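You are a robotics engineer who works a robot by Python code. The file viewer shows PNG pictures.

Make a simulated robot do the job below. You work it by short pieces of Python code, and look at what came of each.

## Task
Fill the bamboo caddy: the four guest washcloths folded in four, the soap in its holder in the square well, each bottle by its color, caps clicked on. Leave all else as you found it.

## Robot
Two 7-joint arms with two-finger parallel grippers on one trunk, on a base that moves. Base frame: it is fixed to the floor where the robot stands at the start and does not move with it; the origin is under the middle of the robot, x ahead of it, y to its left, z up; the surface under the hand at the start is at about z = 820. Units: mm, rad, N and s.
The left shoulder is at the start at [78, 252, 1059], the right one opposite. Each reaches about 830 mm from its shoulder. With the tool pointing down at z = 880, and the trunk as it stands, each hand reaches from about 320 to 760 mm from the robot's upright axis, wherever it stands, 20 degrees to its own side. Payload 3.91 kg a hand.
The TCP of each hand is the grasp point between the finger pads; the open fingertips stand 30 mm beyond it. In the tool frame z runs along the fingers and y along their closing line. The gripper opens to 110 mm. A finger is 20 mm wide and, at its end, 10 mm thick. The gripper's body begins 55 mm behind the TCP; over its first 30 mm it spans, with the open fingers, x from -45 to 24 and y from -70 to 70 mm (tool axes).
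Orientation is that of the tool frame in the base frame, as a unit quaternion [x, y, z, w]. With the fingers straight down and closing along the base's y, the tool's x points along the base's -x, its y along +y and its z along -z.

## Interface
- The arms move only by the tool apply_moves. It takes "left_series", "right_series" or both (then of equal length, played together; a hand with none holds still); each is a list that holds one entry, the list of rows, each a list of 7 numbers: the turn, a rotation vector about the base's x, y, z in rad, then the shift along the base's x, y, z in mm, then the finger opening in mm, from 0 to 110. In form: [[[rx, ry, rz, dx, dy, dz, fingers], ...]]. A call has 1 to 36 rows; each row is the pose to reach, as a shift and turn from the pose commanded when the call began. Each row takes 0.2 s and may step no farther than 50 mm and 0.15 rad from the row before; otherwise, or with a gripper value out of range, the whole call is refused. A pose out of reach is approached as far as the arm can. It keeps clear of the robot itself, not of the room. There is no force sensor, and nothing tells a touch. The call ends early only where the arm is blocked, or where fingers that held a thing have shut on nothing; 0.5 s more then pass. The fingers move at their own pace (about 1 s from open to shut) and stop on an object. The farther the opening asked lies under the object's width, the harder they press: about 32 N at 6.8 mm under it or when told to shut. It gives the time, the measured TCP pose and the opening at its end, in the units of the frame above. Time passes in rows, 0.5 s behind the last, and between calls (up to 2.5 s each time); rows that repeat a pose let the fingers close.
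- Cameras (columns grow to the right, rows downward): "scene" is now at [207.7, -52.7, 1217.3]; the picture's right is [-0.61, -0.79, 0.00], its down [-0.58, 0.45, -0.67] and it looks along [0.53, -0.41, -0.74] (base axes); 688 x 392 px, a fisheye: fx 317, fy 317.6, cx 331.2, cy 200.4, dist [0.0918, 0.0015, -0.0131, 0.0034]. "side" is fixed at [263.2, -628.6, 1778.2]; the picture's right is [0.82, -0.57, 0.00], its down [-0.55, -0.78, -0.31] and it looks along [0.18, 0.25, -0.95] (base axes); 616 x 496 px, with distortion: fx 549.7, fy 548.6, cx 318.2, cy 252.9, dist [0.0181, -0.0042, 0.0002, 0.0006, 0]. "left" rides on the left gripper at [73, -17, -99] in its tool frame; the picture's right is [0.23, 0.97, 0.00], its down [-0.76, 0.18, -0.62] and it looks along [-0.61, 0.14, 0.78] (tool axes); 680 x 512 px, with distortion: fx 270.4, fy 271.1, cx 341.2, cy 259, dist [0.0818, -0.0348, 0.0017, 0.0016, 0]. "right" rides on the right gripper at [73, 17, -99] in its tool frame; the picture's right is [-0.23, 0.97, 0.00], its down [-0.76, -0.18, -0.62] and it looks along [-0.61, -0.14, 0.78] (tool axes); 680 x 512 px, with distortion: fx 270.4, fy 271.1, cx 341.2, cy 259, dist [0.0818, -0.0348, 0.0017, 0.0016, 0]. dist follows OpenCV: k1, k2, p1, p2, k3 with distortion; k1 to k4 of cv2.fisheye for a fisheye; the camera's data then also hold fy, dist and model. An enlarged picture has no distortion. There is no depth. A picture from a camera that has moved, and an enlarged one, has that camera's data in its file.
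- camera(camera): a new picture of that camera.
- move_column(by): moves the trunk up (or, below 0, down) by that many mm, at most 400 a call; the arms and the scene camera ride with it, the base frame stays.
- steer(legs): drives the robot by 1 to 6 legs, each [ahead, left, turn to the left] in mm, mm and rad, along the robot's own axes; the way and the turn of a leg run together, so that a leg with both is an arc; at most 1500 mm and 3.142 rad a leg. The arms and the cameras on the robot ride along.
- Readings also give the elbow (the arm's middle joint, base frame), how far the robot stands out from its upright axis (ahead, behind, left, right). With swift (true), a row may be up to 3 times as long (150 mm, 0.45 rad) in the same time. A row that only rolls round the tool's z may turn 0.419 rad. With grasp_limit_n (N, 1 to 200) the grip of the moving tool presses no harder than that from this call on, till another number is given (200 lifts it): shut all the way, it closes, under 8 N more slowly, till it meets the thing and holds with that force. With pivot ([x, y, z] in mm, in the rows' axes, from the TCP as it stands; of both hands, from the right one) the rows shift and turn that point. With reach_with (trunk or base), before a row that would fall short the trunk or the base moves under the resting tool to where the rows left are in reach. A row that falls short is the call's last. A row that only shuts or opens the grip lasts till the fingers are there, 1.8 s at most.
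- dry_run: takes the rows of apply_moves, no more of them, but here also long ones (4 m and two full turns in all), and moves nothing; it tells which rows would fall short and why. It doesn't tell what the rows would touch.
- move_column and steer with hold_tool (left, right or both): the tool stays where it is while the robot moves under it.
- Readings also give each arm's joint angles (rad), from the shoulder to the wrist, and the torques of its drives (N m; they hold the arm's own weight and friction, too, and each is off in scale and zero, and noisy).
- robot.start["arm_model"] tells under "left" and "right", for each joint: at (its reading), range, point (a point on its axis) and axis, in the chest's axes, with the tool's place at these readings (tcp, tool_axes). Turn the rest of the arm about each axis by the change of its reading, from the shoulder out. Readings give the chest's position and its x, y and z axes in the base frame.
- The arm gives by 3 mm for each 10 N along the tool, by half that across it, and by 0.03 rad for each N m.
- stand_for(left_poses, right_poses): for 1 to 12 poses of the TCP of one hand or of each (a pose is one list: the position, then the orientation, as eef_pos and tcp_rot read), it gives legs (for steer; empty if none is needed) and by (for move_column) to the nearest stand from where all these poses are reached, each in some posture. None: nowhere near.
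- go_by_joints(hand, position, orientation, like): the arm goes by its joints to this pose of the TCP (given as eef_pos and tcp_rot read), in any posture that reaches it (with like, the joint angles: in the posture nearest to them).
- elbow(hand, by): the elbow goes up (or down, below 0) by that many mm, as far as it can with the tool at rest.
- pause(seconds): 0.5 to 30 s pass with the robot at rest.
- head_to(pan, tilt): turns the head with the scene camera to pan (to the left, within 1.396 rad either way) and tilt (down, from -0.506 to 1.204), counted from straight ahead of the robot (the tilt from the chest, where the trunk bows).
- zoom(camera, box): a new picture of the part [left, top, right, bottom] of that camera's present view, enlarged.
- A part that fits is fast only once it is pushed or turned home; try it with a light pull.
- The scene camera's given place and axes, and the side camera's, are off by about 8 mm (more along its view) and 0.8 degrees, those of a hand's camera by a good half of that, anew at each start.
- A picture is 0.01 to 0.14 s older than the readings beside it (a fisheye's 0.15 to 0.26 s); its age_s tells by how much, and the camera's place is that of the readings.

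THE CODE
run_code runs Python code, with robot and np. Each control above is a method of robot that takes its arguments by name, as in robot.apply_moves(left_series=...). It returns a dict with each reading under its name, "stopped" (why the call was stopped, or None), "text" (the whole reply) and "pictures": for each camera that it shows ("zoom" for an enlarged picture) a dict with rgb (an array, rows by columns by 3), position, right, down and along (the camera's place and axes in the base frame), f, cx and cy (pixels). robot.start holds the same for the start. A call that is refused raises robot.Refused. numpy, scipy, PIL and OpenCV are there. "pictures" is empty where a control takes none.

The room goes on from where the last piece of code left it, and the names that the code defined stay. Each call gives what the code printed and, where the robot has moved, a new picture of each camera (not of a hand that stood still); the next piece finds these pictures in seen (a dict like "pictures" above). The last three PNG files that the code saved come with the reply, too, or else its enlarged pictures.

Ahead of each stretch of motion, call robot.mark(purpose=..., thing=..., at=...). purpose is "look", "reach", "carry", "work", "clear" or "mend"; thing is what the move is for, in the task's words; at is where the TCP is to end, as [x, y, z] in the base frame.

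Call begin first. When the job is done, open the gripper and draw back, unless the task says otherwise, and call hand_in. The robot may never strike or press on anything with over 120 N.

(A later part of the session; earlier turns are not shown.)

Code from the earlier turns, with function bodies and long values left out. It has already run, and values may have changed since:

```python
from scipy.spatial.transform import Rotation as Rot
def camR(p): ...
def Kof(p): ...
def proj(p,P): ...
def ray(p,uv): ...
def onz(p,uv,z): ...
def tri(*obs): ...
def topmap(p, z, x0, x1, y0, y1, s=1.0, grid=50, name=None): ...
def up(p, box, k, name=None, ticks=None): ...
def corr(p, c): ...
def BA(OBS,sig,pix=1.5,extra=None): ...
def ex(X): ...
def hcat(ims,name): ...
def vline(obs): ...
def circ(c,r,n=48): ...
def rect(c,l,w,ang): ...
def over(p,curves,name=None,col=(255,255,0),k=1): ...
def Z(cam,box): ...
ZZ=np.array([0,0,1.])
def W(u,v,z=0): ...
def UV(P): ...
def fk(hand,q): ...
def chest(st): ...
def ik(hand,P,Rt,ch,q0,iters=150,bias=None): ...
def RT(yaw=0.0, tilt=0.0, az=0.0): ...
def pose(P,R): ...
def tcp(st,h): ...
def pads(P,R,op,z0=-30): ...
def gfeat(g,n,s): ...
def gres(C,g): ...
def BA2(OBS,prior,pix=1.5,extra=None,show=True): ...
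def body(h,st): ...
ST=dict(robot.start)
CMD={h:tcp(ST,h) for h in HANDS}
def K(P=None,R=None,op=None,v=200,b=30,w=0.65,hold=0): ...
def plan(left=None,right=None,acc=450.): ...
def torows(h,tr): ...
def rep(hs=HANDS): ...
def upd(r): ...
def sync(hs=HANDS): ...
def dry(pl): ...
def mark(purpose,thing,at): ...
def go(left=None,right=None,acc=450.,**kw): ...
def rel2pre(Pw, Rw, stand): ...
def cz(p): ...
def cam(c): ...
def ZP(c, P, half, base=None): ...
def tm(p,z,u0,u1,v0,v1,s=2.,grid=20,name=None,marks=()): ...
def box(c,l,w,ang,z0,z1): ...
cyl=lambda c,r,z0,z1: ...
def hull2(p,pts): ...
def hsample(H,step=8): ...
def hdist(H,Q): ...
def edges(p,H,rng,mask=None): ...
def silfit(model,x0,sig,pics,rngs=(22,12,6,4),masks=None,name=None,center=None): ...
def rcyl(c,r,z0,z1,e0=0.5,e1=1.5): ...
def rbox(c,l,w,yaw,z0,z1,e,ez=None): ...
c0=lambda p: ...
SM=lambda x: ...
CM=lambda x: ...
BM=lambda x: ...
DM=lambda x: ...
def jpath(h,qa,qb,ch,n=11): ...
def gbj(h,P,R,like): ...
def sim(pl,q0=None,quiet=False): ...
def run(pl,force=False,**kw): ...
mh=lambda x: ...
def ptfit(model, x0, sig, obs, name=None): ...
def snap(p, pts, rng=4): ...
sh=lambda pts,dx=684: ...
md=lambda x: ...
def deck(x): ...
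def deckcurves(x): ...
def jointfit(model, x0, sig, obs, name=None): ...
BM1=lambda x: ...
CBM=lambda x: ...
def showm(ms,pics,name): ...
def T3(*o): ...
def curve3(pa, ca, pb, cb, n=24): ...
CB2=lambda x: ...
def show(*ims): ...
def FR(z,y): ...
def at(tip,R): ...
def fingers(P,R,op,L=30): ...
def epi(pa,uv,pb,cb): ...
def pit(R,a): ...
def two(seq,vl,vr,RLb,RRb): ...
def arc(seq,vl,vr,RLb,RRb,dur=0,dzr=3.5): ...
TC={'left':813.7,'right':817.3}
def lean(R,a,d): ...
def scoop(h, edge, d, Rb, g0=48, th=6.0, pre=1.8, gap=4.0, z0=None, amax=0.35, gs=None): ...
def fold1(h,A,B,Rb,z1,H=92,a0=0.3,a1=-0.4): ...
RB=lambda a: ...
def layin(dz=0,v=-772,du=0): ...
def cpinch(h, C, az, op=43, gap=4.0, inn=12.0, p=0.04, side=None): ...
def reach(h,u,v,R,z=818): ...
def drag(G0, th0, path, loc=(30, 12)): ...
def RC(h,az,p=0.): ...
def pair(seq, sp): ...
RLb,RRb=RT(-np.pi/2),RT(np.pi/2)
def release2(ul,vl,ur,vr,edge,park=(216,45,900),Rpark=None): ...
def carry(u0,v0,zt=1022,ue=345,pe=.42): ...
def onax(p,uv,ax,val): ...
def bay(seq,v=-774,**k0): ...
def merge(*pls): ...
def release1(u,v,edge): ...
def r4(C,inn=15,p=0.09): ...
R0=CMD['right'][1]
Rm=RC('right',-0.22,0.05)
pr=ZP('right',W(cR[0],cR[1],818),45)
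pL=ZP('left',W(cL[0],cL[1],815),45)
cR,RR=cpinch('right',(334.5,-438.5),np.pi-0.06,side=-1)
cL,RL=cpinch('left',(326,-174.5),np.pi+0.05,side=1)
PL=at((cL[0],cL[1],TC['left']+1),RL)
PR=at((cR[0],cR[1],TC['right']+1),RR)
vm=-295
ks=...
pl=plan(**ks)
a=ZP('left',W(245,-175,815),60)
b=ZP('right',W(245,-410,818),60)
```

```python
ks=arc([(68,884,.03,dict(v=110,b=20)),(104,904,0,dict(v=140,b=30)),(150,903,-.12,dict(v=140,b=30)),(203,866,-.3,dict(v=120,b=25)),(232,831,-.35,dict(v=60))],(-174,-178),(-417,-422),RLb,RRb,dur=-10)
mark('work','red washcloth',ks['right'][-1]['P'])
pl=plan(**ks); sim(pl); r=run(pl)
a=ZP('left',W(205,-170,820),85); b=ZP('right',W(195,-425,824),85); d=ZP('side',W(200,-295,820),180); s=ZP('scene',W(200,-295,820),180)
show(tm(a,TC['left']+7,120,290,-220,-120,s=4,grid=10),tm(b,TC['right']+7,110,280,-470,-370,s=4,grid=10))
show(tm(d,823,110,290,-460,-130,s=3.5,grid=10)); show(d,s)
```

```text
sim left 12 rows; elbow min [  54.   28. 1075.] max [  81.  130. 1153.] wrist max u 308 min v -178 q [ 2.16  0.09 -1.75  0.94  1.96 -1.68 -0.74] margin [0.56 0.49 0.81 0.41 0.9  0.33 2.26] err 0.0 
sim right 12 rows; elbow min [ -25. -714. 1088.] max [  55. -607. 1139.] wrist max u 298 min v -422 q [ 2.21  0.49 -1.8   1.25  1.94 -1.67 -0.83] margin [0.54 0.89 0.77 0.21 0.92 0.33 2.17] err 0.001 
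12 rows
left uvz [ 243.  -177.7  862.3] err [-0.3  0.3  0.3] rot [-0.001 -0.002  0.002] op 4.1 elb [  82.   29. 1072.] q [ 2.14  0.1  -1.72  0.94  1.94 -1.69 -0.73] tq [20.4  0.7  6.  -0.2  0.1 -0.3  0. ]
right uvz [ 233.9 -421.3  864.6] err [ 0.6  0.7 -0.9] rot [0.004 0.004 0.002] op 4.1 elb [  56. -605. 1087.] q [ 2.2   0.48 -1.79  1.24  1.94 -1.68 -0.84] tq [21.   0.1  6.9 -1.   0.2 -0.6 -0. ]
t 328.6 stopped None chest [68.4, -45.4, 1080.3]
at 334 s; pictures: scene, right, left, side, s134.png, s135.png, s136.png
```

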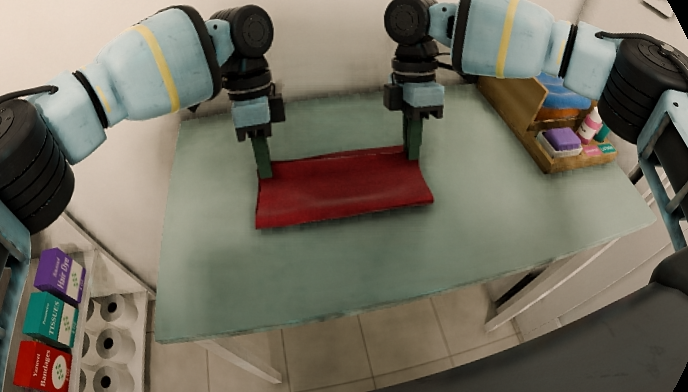

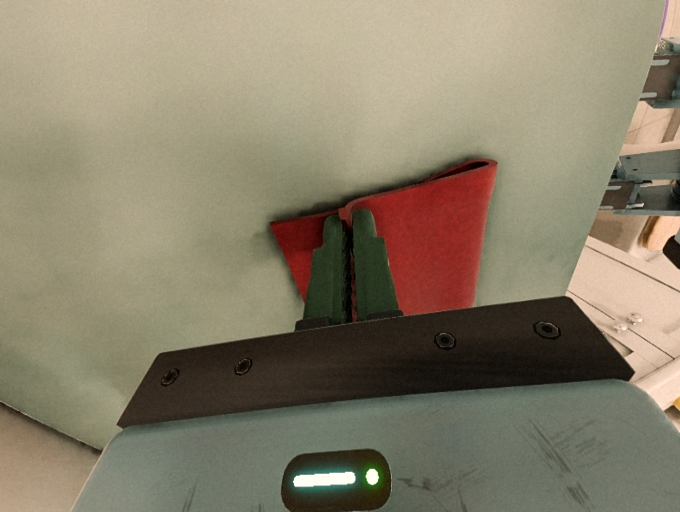

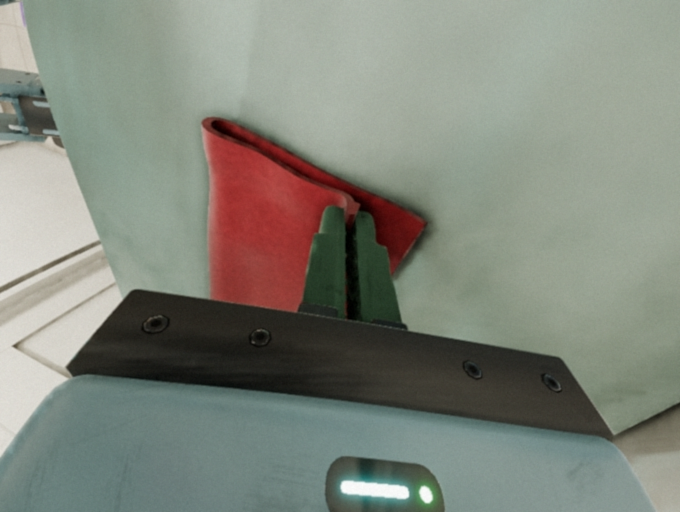

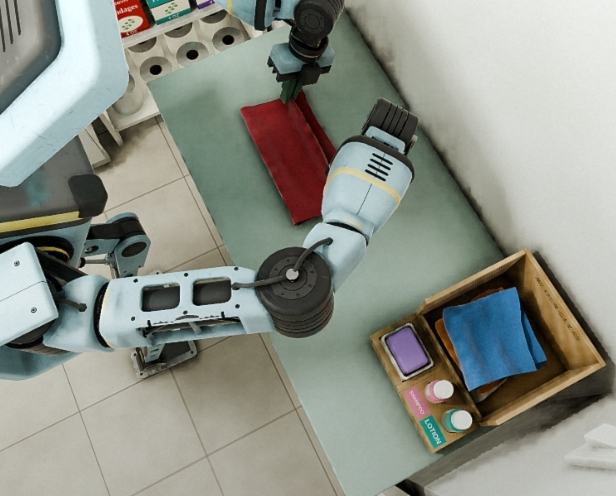

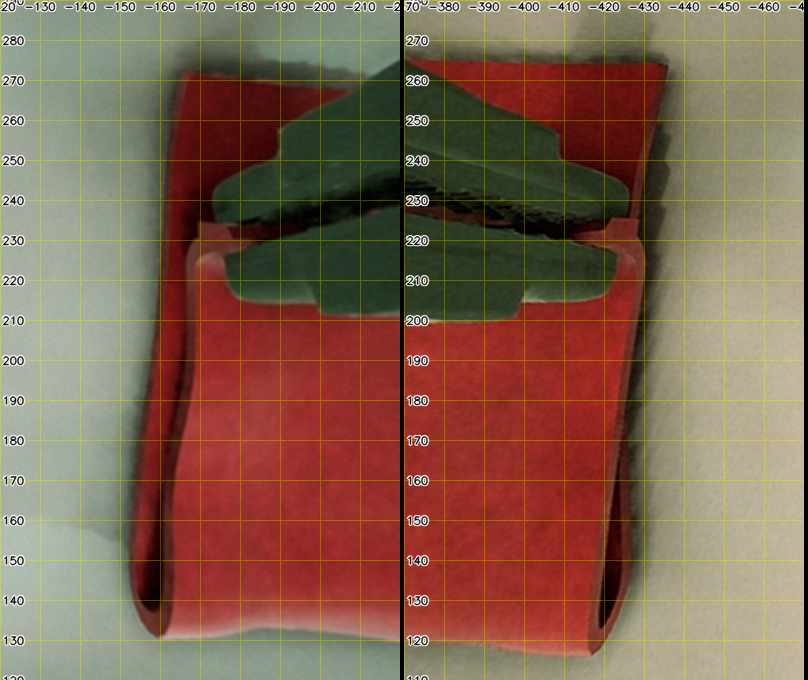

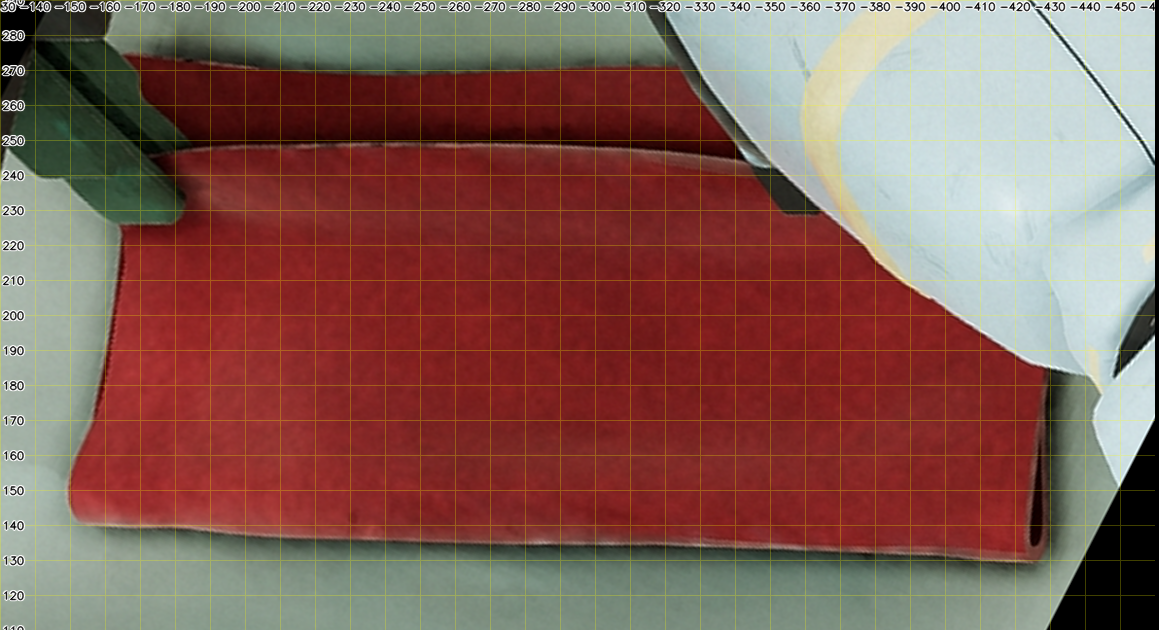

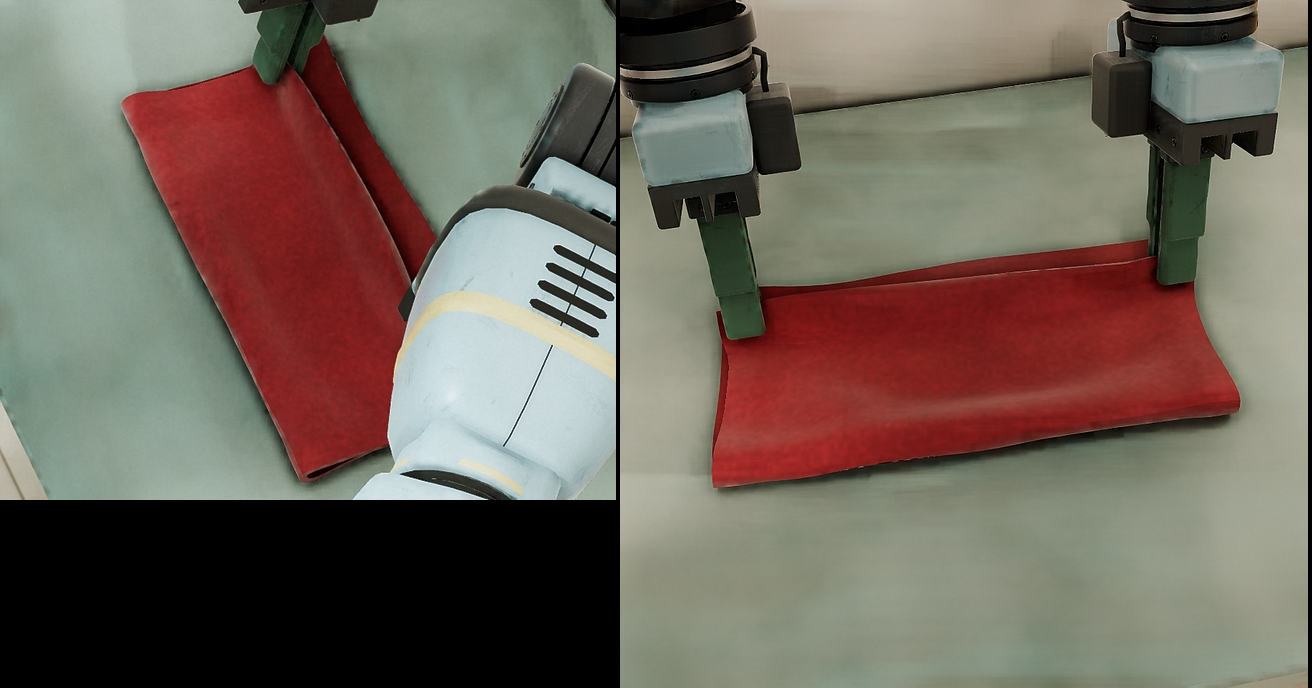

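```python
Rl,Rq=CMD['left'][1],CMD['right'][1]
dd=np.array([np.sin(0.04),np.cos(0.04)]); Rb4=RT(-0.04)
sc=scoop('right',(197,-428),dd,Rb4,gs=[48,35,24,13])
Rl2=pit(RT(-np.pi/2),-0.3); Rq2=pit(RT(np.pi/2-0.15),-0.3); Rp=RT(-np.pi/2)
pl=plan(left=[K(at((233,-178,840),Rl),Rl,0,v=40,b=3),K(at((234,-178,846),Rl),Rl,26,v=25,b=3),K(at((245,-174,885),Rl2),Rl2,34,v=130,b=25),K(at((190,30,900),Rp),Rp,50),K()],
        right=[K(at((223,-422,843.5),Rq),Rq,0,v=40,b=3),K(at((224,-422,849.5),Rq),Rq,26,v=25,b=3),K(at((234,-424,885),Rq2),Rq2,34,v=130,b=25),K(sc[0][0]+ZZ*45,Rot.from_rotvec([0,0,.2]).as_matrix()@sc[0][1],48,w=.72,b=20),K(sc[0][0]+ZZ*28,sc[0][1],48,w=.72)])
mark('clear','red washcloth',pl['right'][-1][0])
sim(pl); r=run(pl)
b=ZP('right',W(197,-410,822),85); d=ZP('side',W(200,-295,820),180); s=ZP('scene',W(200,-295,820),180)
show(b,s)
show(tm(d,823,110,300,-460,-130,s=3,grid=10),tm(b,TC['right']+4,110,300,-470,-360,s=3,grid=10))
```

```text
sim left 16 rows; elbow min [ -18.   28. 1075.] max [  81.  258. 1123.] wrist max u 310 min v -178 q [ 2.36  0.85 -1.73  1.8   1.73 -1.56 -0.64] margin [0.6  0.49 0.84 0.72 0.92 0.27 2.27] err 0.001 
sim right 16 rows; elbow min [  11. -674. 1091.] max [  55. -606. 1132.] wrist max u 300 min v -439 q [ 2.39  0.72 -1.93  1.78  1.8  -1.24  1.03] margin [0.57 0.89 0.64 0.74 0.89 0.3  1.97] err 0.0 
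16 rows
left uvz [190.3  30.  932.9] err [ 0.3  0.  -0.1] rot [-0.001  0.007  0.002] op 49.4 elb [ -17.  258. 1125.] q [ 2.38  0.85 -1.75  1.79  1.74 -1.55 -0.65] tq [15.2 -2.3  8.  -0.9 -0.   0.  -0.1]
right uvz [ 198.  -411.6  878.6] err [ 0.4  0.4 -0.6] rot [ 0.005 -0.002  0.008] op 46.7 elb [  11. -675. 1129.] q [ 2.38  0.72 -1.93  1.78  1.8  -1.24  1.02] tq [17.7 -0.3  7.8 -0.6  0.   0.2 -0. ]
t 338.3 stopped None chest [68.3, -45.5, 1081.2]
at 338 s; pictures: scene, right, left, side, s137.png, s138.png
```

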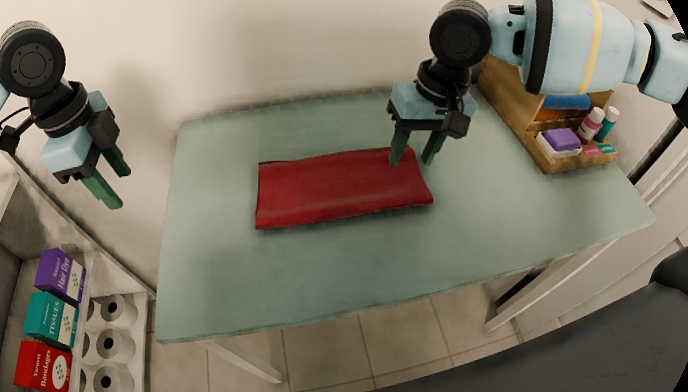

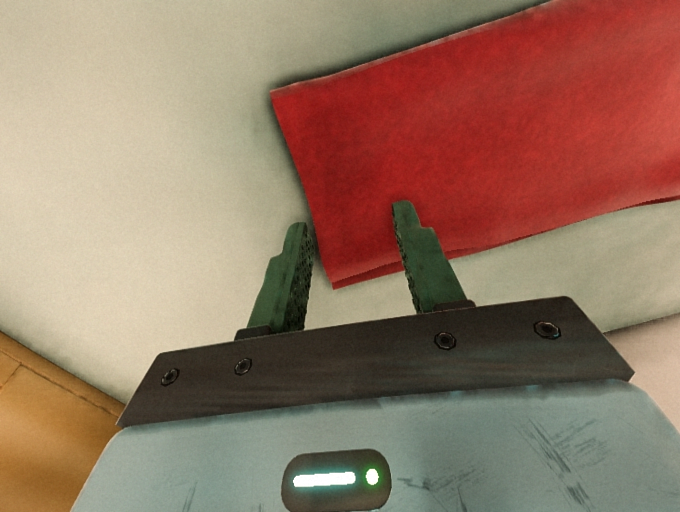

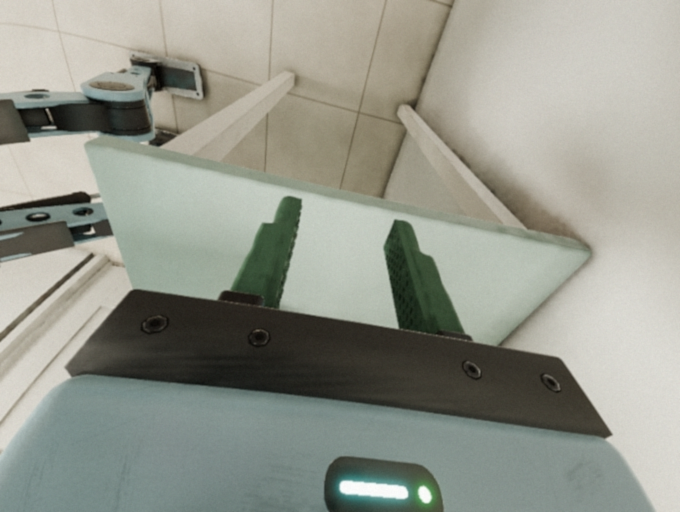

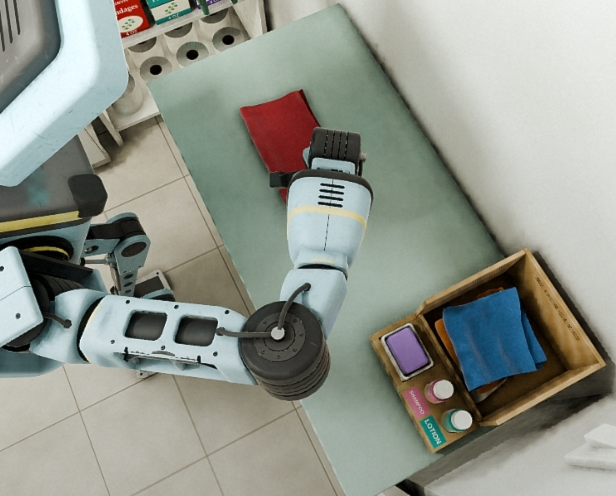

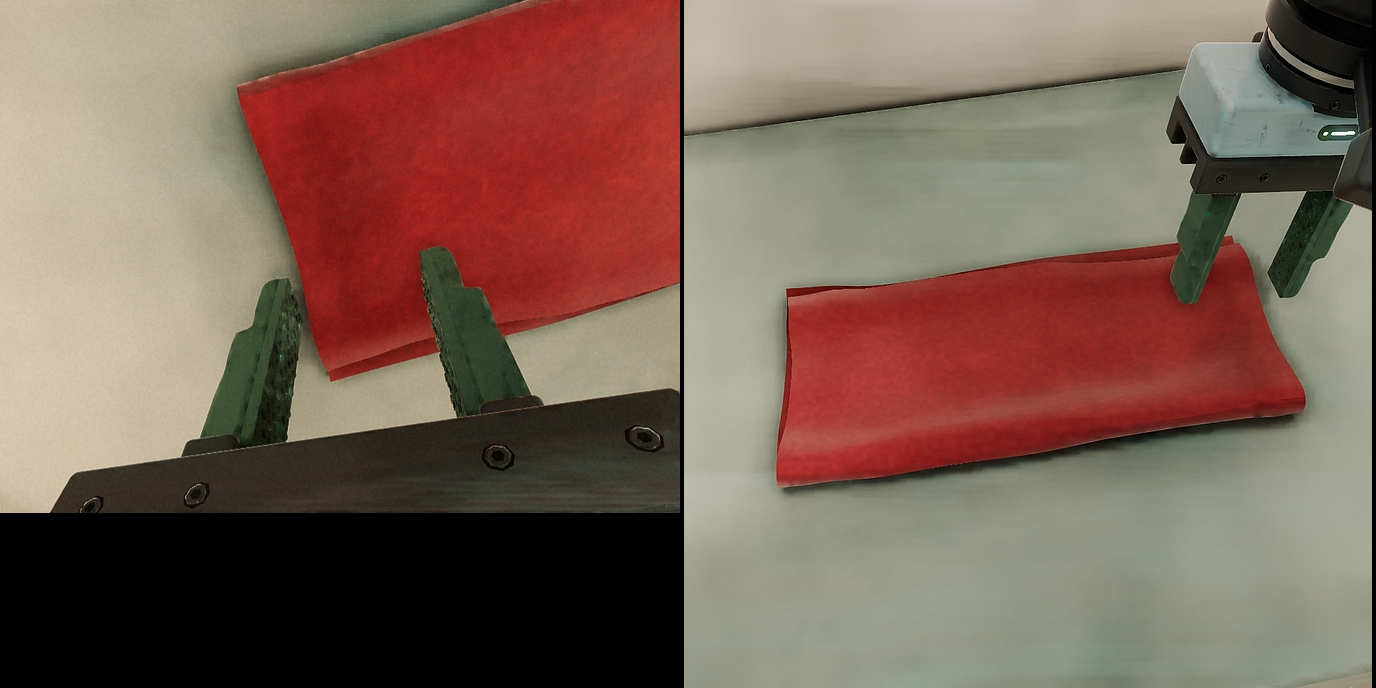

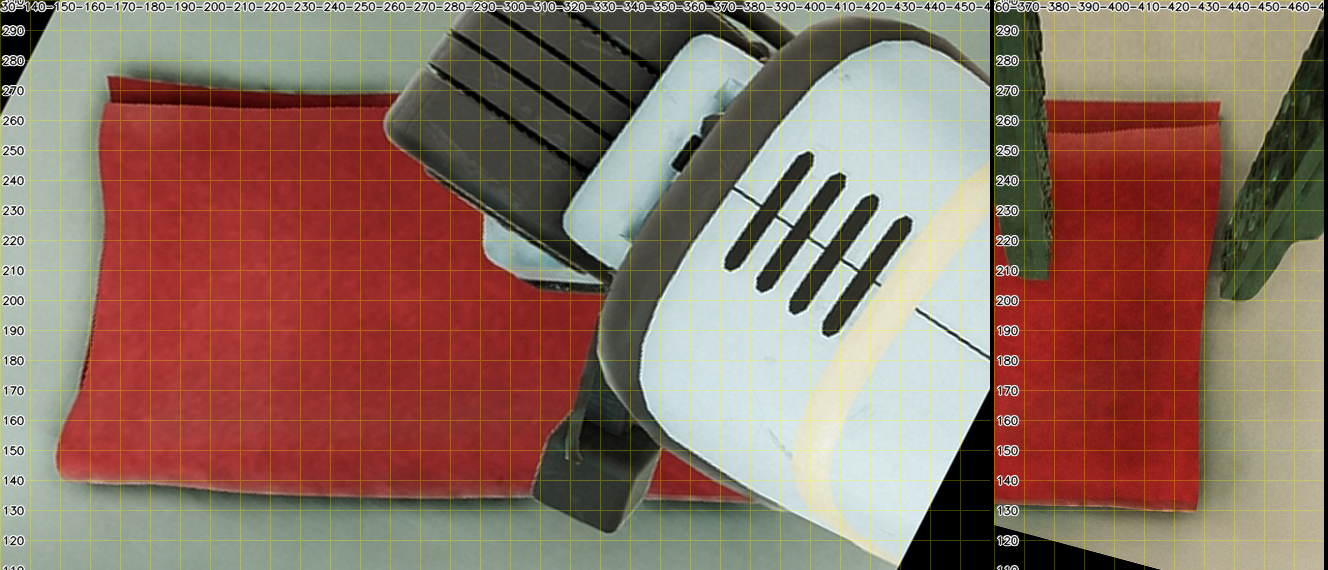

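```python
d=ZP('side',W(250,-185,822),45); s=ZP('scene',W(250,-175,822),45); show(d,s)
b=ZP('right',W(250,-420,822),30); s=ZP('scene',W(245,-425,822),40); show(b,s)
```

```text
at 338 s; pictures: s139.png, s140.png
```

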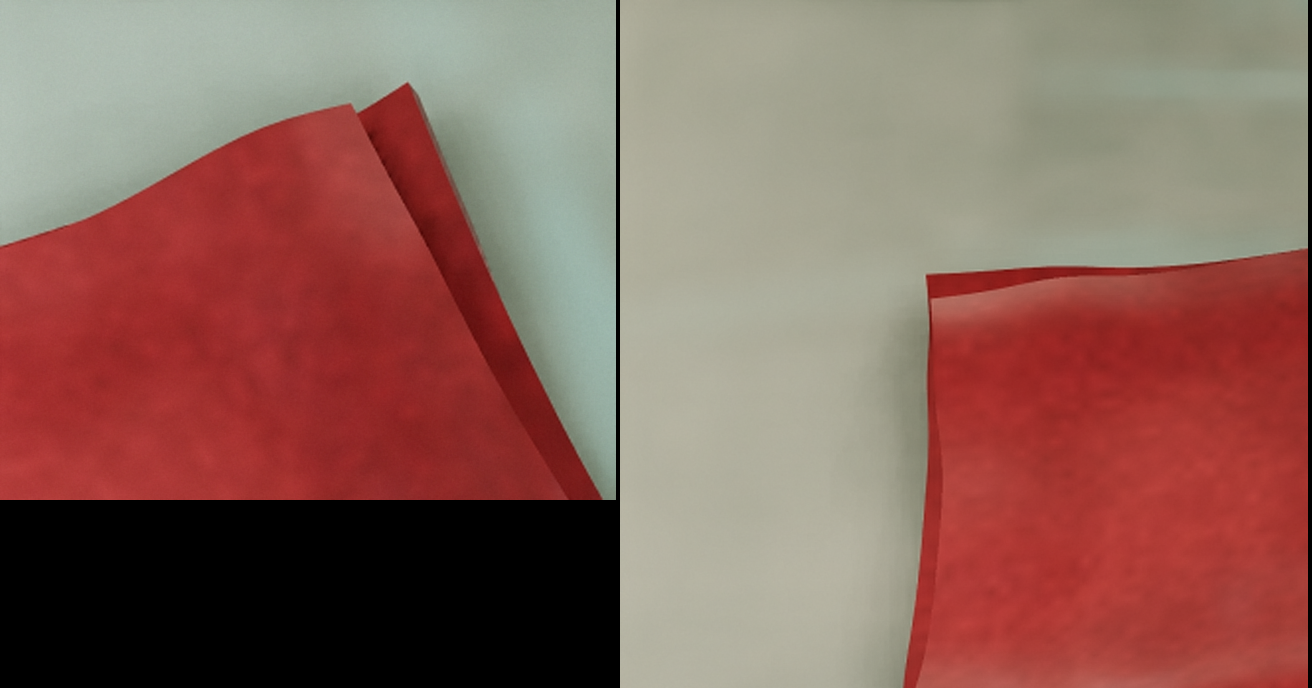

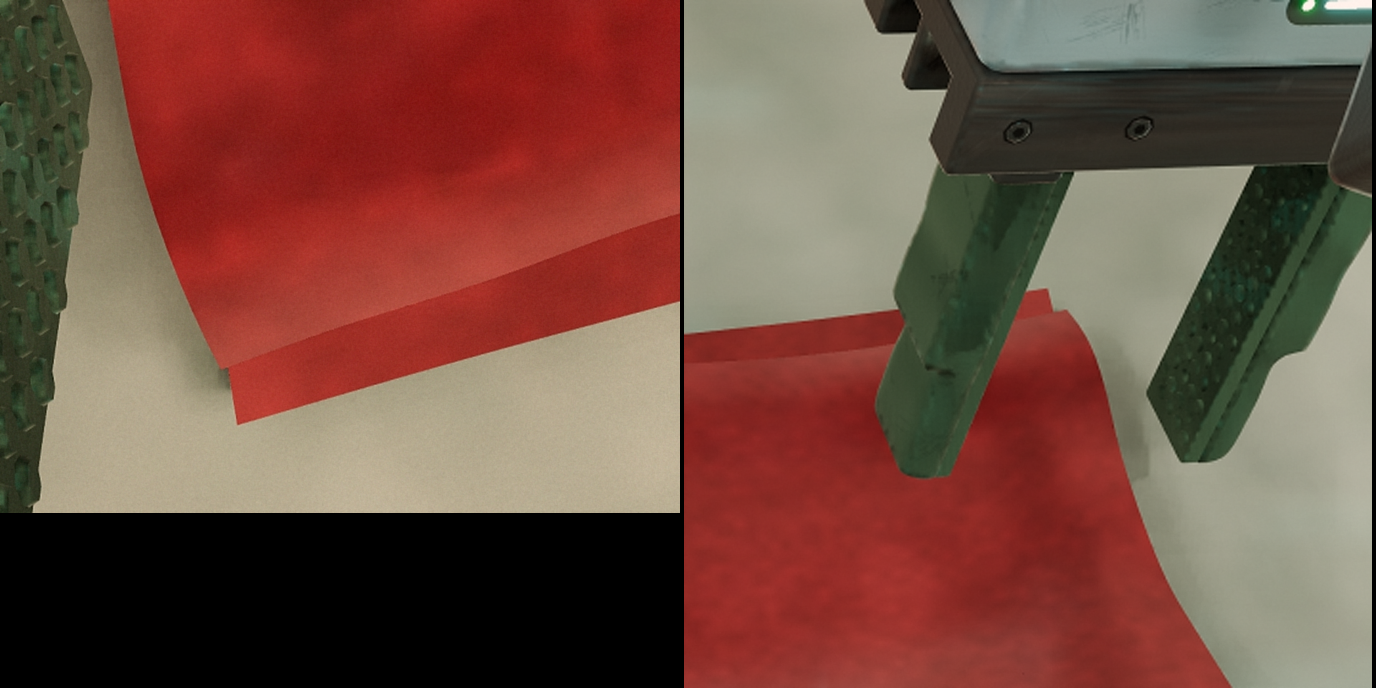

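```python
sc=scoop('right',(196,-430),dd,Rb4,gs=[48,35,24,13])
mark('reach','red washcloth',sc[-1][0])
pl=plan(right=[K(sc[0][0],sc[0][1],48,v=80)]); pl['right']+=sc[1:]+[(sc[-1][0],sc[-1][1],0.)]
r=run(pl)
b=ZP('right',W(197,-400,828),45); d=ZP('side',W(200,-230,820),120); show(b,tm(d,822,110,290,-310,-120,s=2.8,grid=10))
if 7.8<ST['right_opening']<11.5:
    ks=fold1('right',(197.5,-394),(203,-199),Rb4,840)
    mark('work','red washcloth',ks[-1]['P'])
    pl=plan(right=ks); sim(pl); r=run(pl)
    b=ZP('right',W(200,-228,830),100); s=ZP('scene',W(200,-228,830),120); show(b,s)
    show(tm(b,TC['right']+14,110,300,-325,-125,s=3,grid=10),tm(s,828,110,300,-325,-125,s=3,grid=10))
```

```text
7 rows
right uvz [ 197.2 -405.3  853.5] err [ 0.1 -1.9  3.2] rot [-0.001  0.     0.004] op 7.8 elb [  -3. -698. 1094.] q [ 2.25  0.81 -1.86  1.78  1.83 -1.08  0.92] tq [14.  -4.   6.3  0.9  0.5  1.3  0. ]
t 340.0 stopped None chest [67.7, -45.5, 1081.2]
at 340 s; pictures: scene, right, side, s141.png
```

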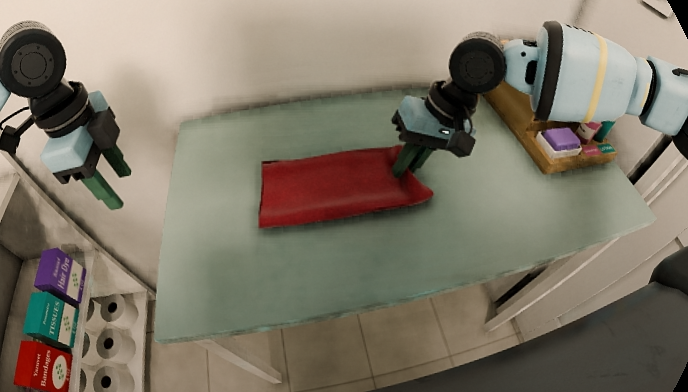

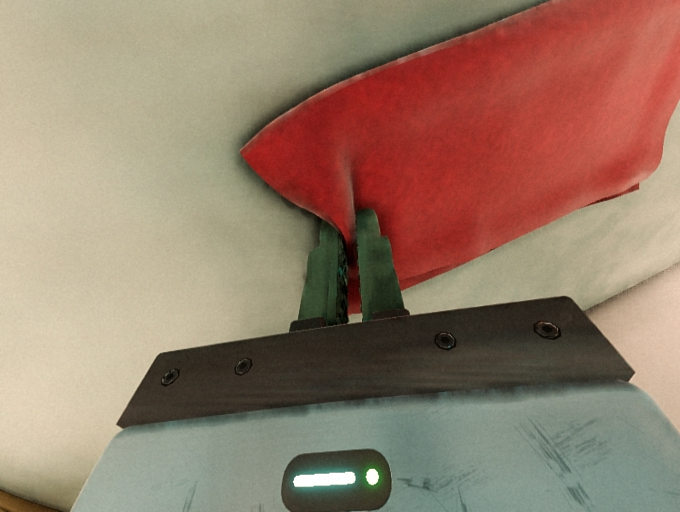

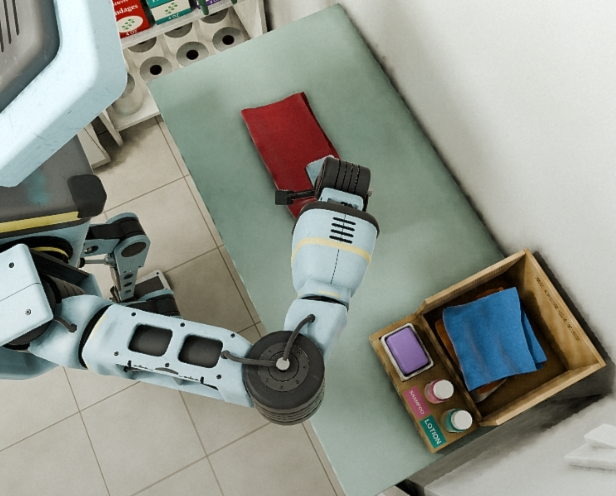

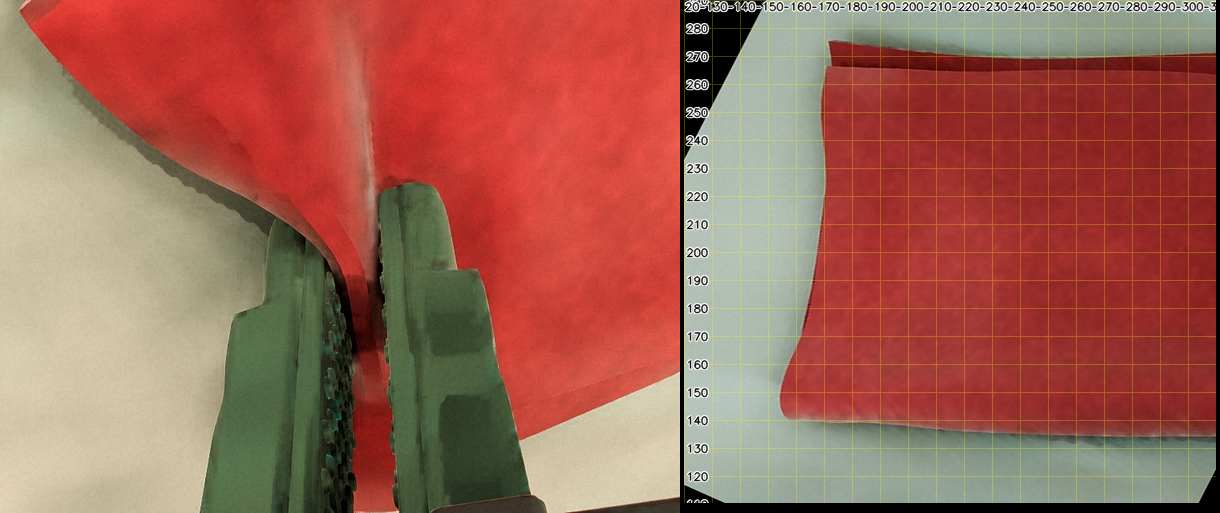

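```python
b=ZP('right',W(200,-400,828),22); b2=ZP('right',W(245,-405,825),30); show(b,b2)
s=ZP('scene',W(195,-410,825),55); show(s)
```

```text
at 340 s; pictures: s142.png, s143.png
```

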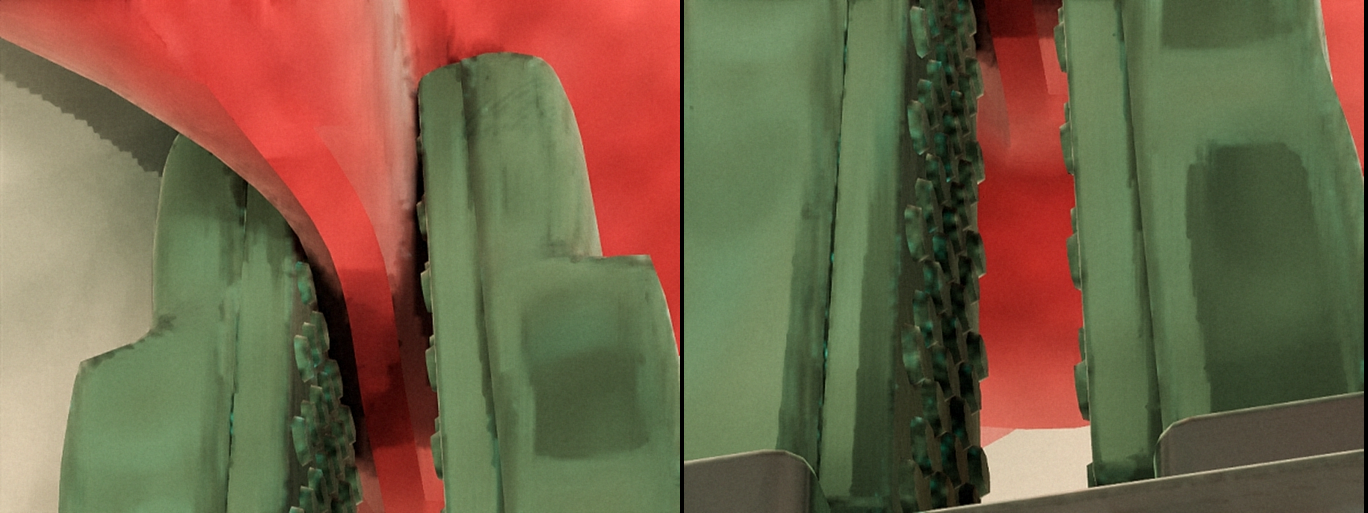

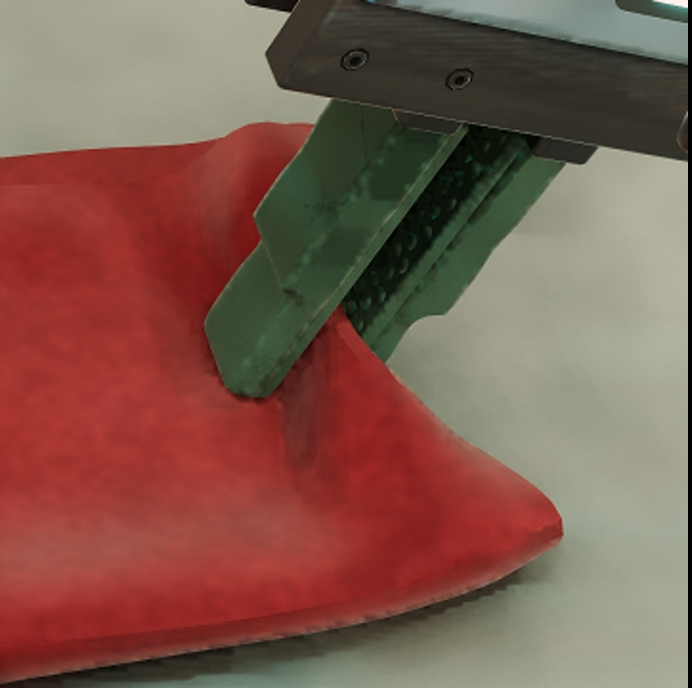

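```python
ks=fold1('right',(197.5,-394),(203,-199),Rb4,840)
mark('work','red washcloth',ks[-1]['P'])
pl=plan(right=ks[:2]); sim(pl); r=run(pl)
b=ZP('right',W(200,-345,875),90); s=ZP('scene',W(200,-330,860),120); show(b,s)
```

```text
sim right 6 rows; elbow min [  -1. -695. 1099.] max [  32. -631. 1155.] wrist max u 198 min v -463 q [ 2.44  0.57 -1.83  1.71  1.89 -1.32  1.12] margin [0.53 0.97 0.71 0.73 0.97 0.69 1.88] err 0.001 
6 rows
right uvz [ 199.1 -344.2  937.8] err [ 0.2  0.1 -0.1] rot [ 0.006 -0.003  0.004] op 7.3 elb [  30. -632. 1158.] q [ 2.46  0.57 -1.85  1.71  1.91 -1.3   1.11] tq [18.1 -0.2  8.  -1.7  0.1  0.  -0. ]
t 341.8 stopped None chest [68.6, -45.5, 1079.8]
at 342 s; pictures: scene, right, side, s144.png
```

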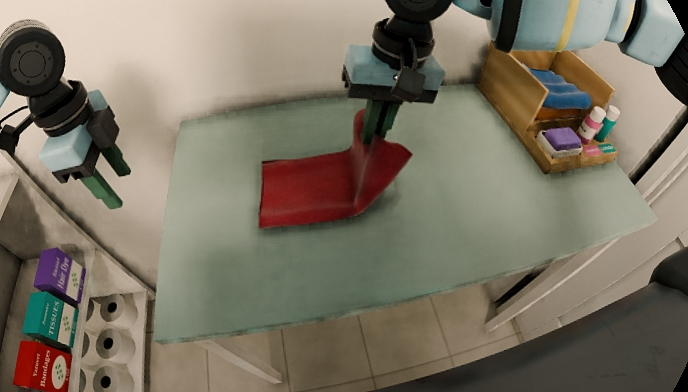

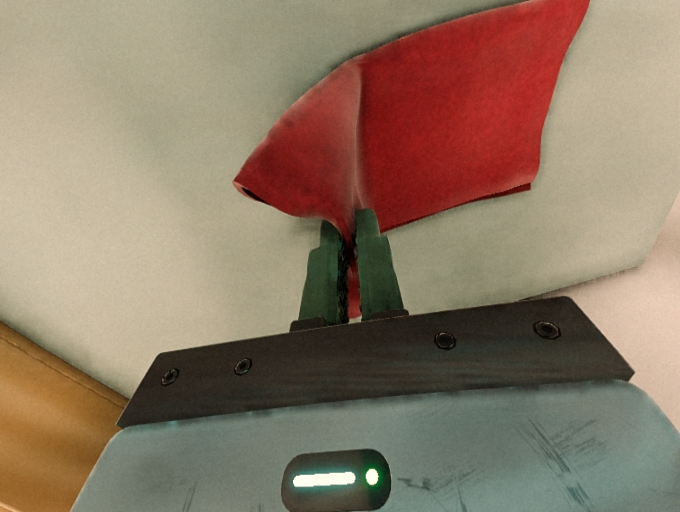

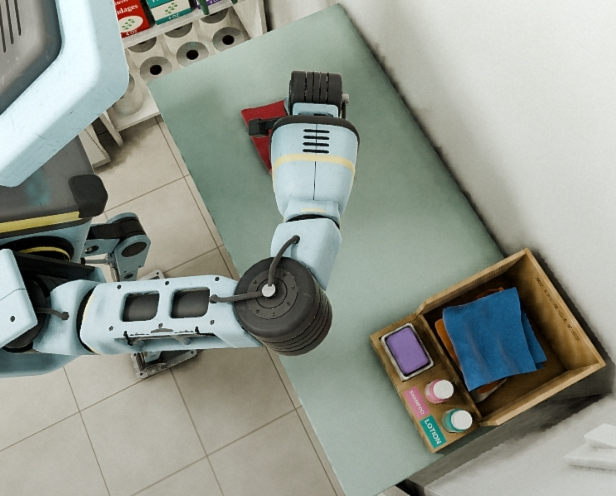

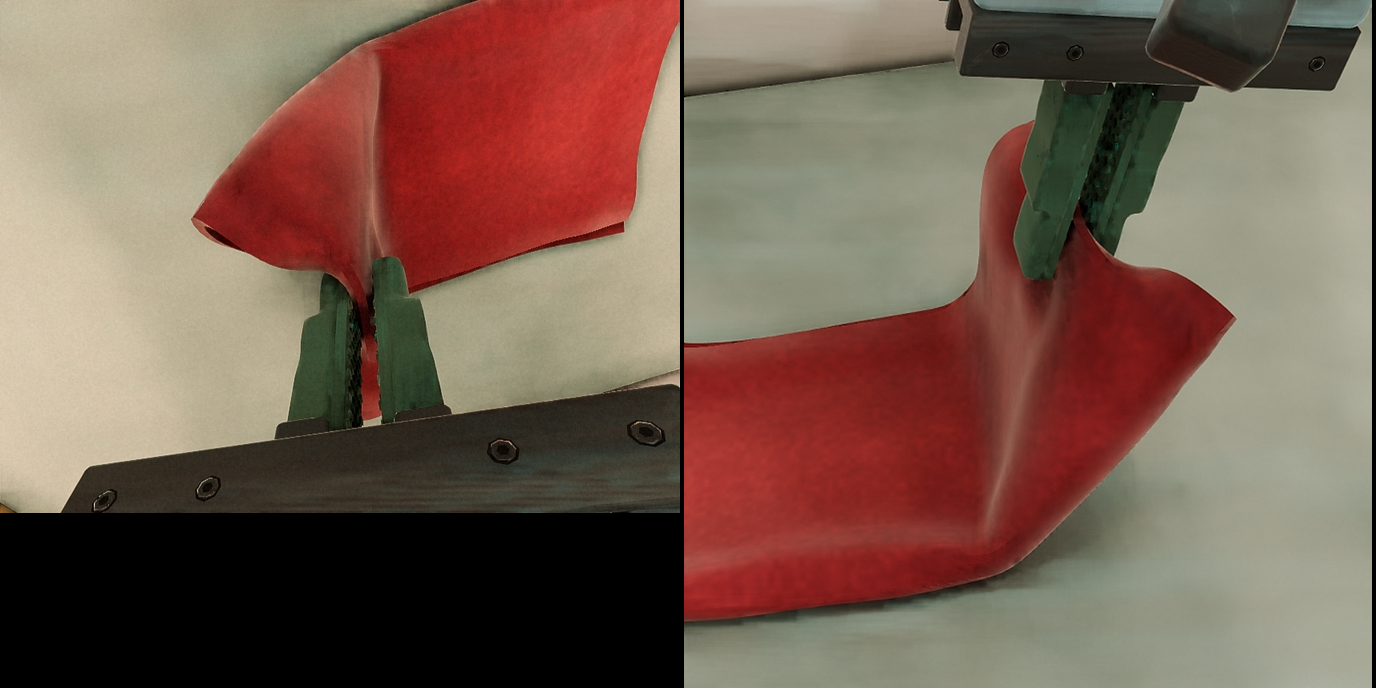

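```python
pl=plan(right=ks[2:]); sim(pl); r=run(pl)
b=ZP('right',W(200,-228,830),100); s=ZP('scene',W(200,-228,830),120); show(b,s)
show(tm(b,TC['right']+14,110,300,-325,-125,s=3,grid=10),tm(s,828,110,300,-325,-125,s=3,grid=10))
```

```text
sim right 11 rows; elbow min [  37. -615. 1125.] max [  67. -373. 1178.] wrist max u 205 min v -354 q [ 2.34 -0.24 -2.02  1.04  1.88 -1.64  1.21] margin [0.47 0.16 0.54 0.83 0.95 0.37 1.76] err 0.0 
11 rows
right uvz [ 203.1 -185.4  870.5] err [-0.3  0.8  0.1] rot [0.004 0.001 0.007] op 7.0 elb [  64. -379. 1113.] q [ 2.3  -0.22 -1.94  1.04  1.79 -1.69  1.22] tq [19.8  2.6  5.5 -1.8 -0.1 -0.4  0.1]
t 345.0 stopped None chest [68.7, -45.3, 1079.3]
at 345 s; pictures: scene, right, side, s145.png, s146.png
```

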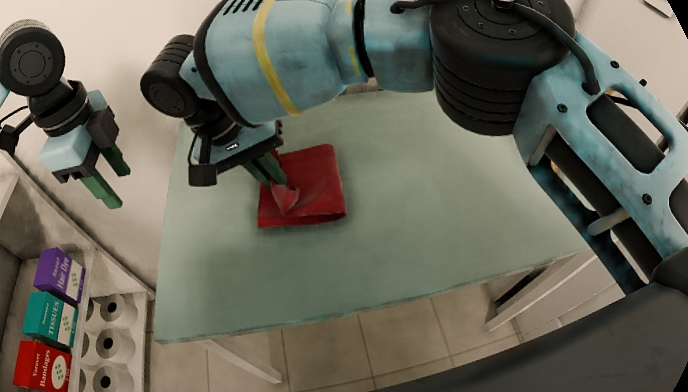

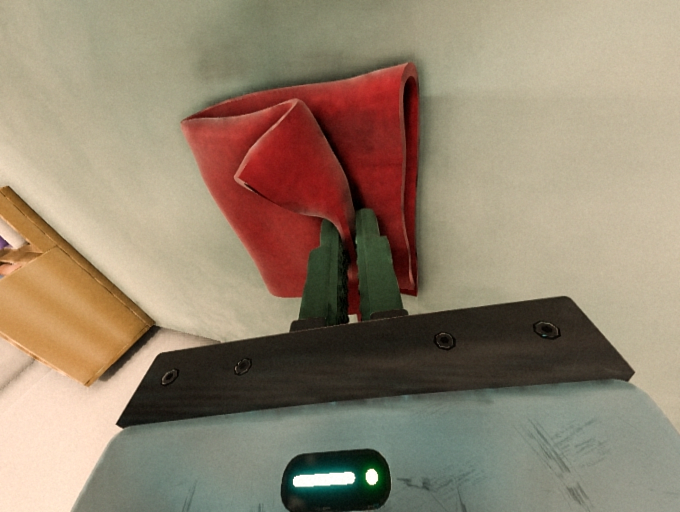

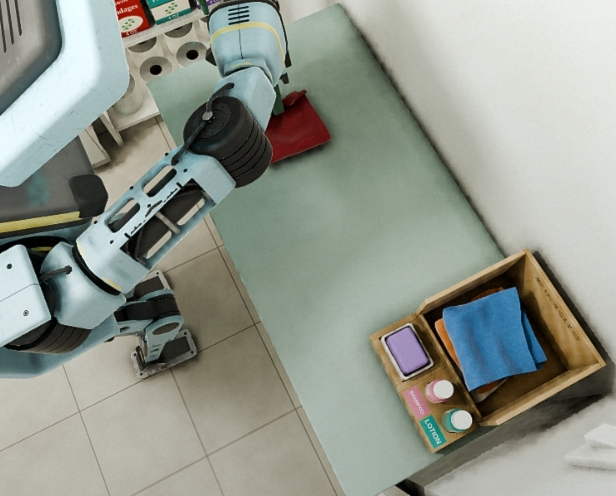

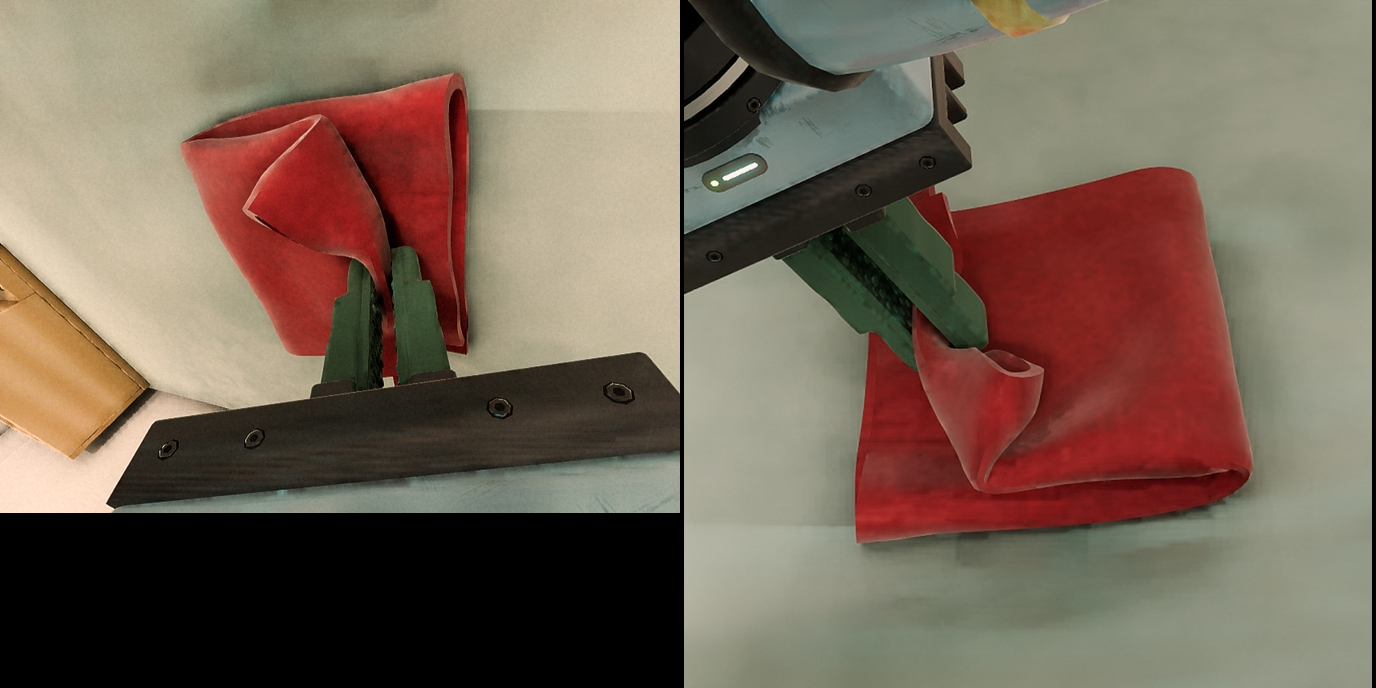

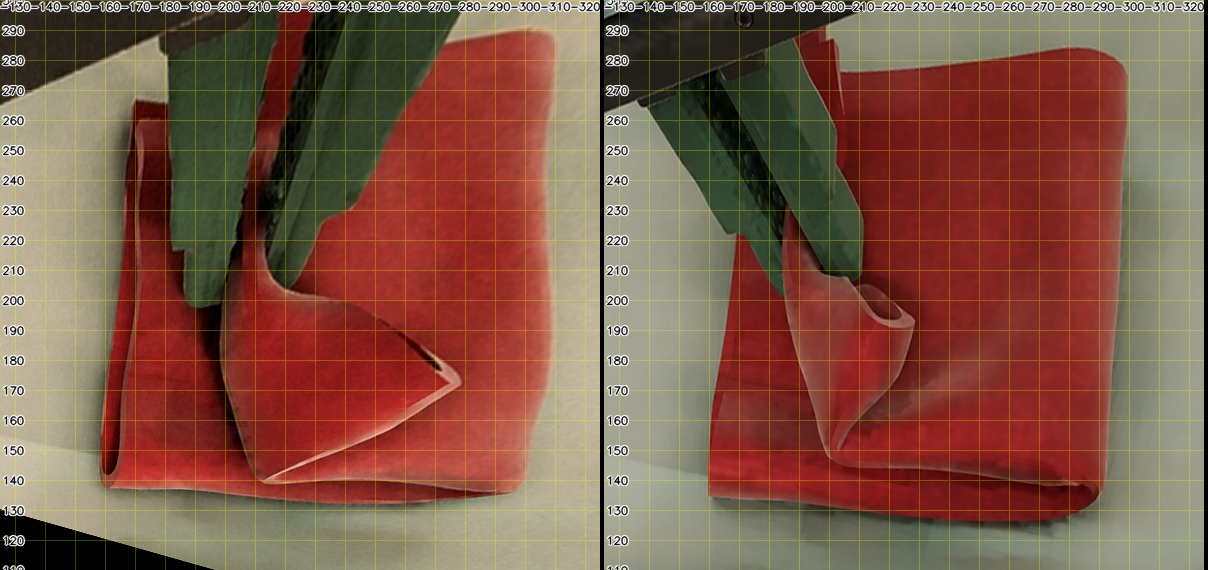

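```python
Rq=CMD['right'][1]
sc=scoop('right',(202,-297),dd,Rb4,g0=56,th=13,pre=1,amax=.45,gs=[56,43,31,22]); Rm=lean(Rb4,-0.3,dd)
pl=plan(right=[K(at((203,-199,845),Rq),Rq,30,v=25,b=3),K(at((203,-190,900),Rm),Rm,40,v=130,b=25),K(sc[0][0]+ZZ*55,sc[0][1],56,w=.72)])
mark('clear','red washcloth',pl['right'][-1][0])
sim(pl); r=run(pl)
b=ZP('right',W(200,-228,830),100); s=ZP('scene',W(200,-228,830),120); show(b,s)
show(tm(b,TC['right']+14,110,300,-325,-125,s=3,grid=10),tm(s,828,110,300,-325,-125,s=3,grid=10))
```

```text
sim right 9 rows; elbow min [  56. -596. 1115.] max [  72. -379. 1148.] wrist max u 205 min v -323 q [ 2.3   0.45 -1.73  1.65  1.8  -1.26  1.2 ] margin [0.58 0.19 0.63 0.86 1.02 0.31 1.74] err 0.001 
9 rows
right uvz [ 202.8 -279.3  909.9] err [0.2 0.6 0. ] rot [ 0.009 -0.001  0.003] op 55.6 elb [  57. -597. 1114.] q [ 2.28  0.46 -1.71  1.65  1.79 -1.27  1.2 ] tq [19.3  0.6  7.7 -0.7  0.   0.1  0. ]
t 347.4 stopped None chest [68.7, -45.4, 1079.6]
at 347 s; pictures: scene, right, side, s147.png, s148.png
```

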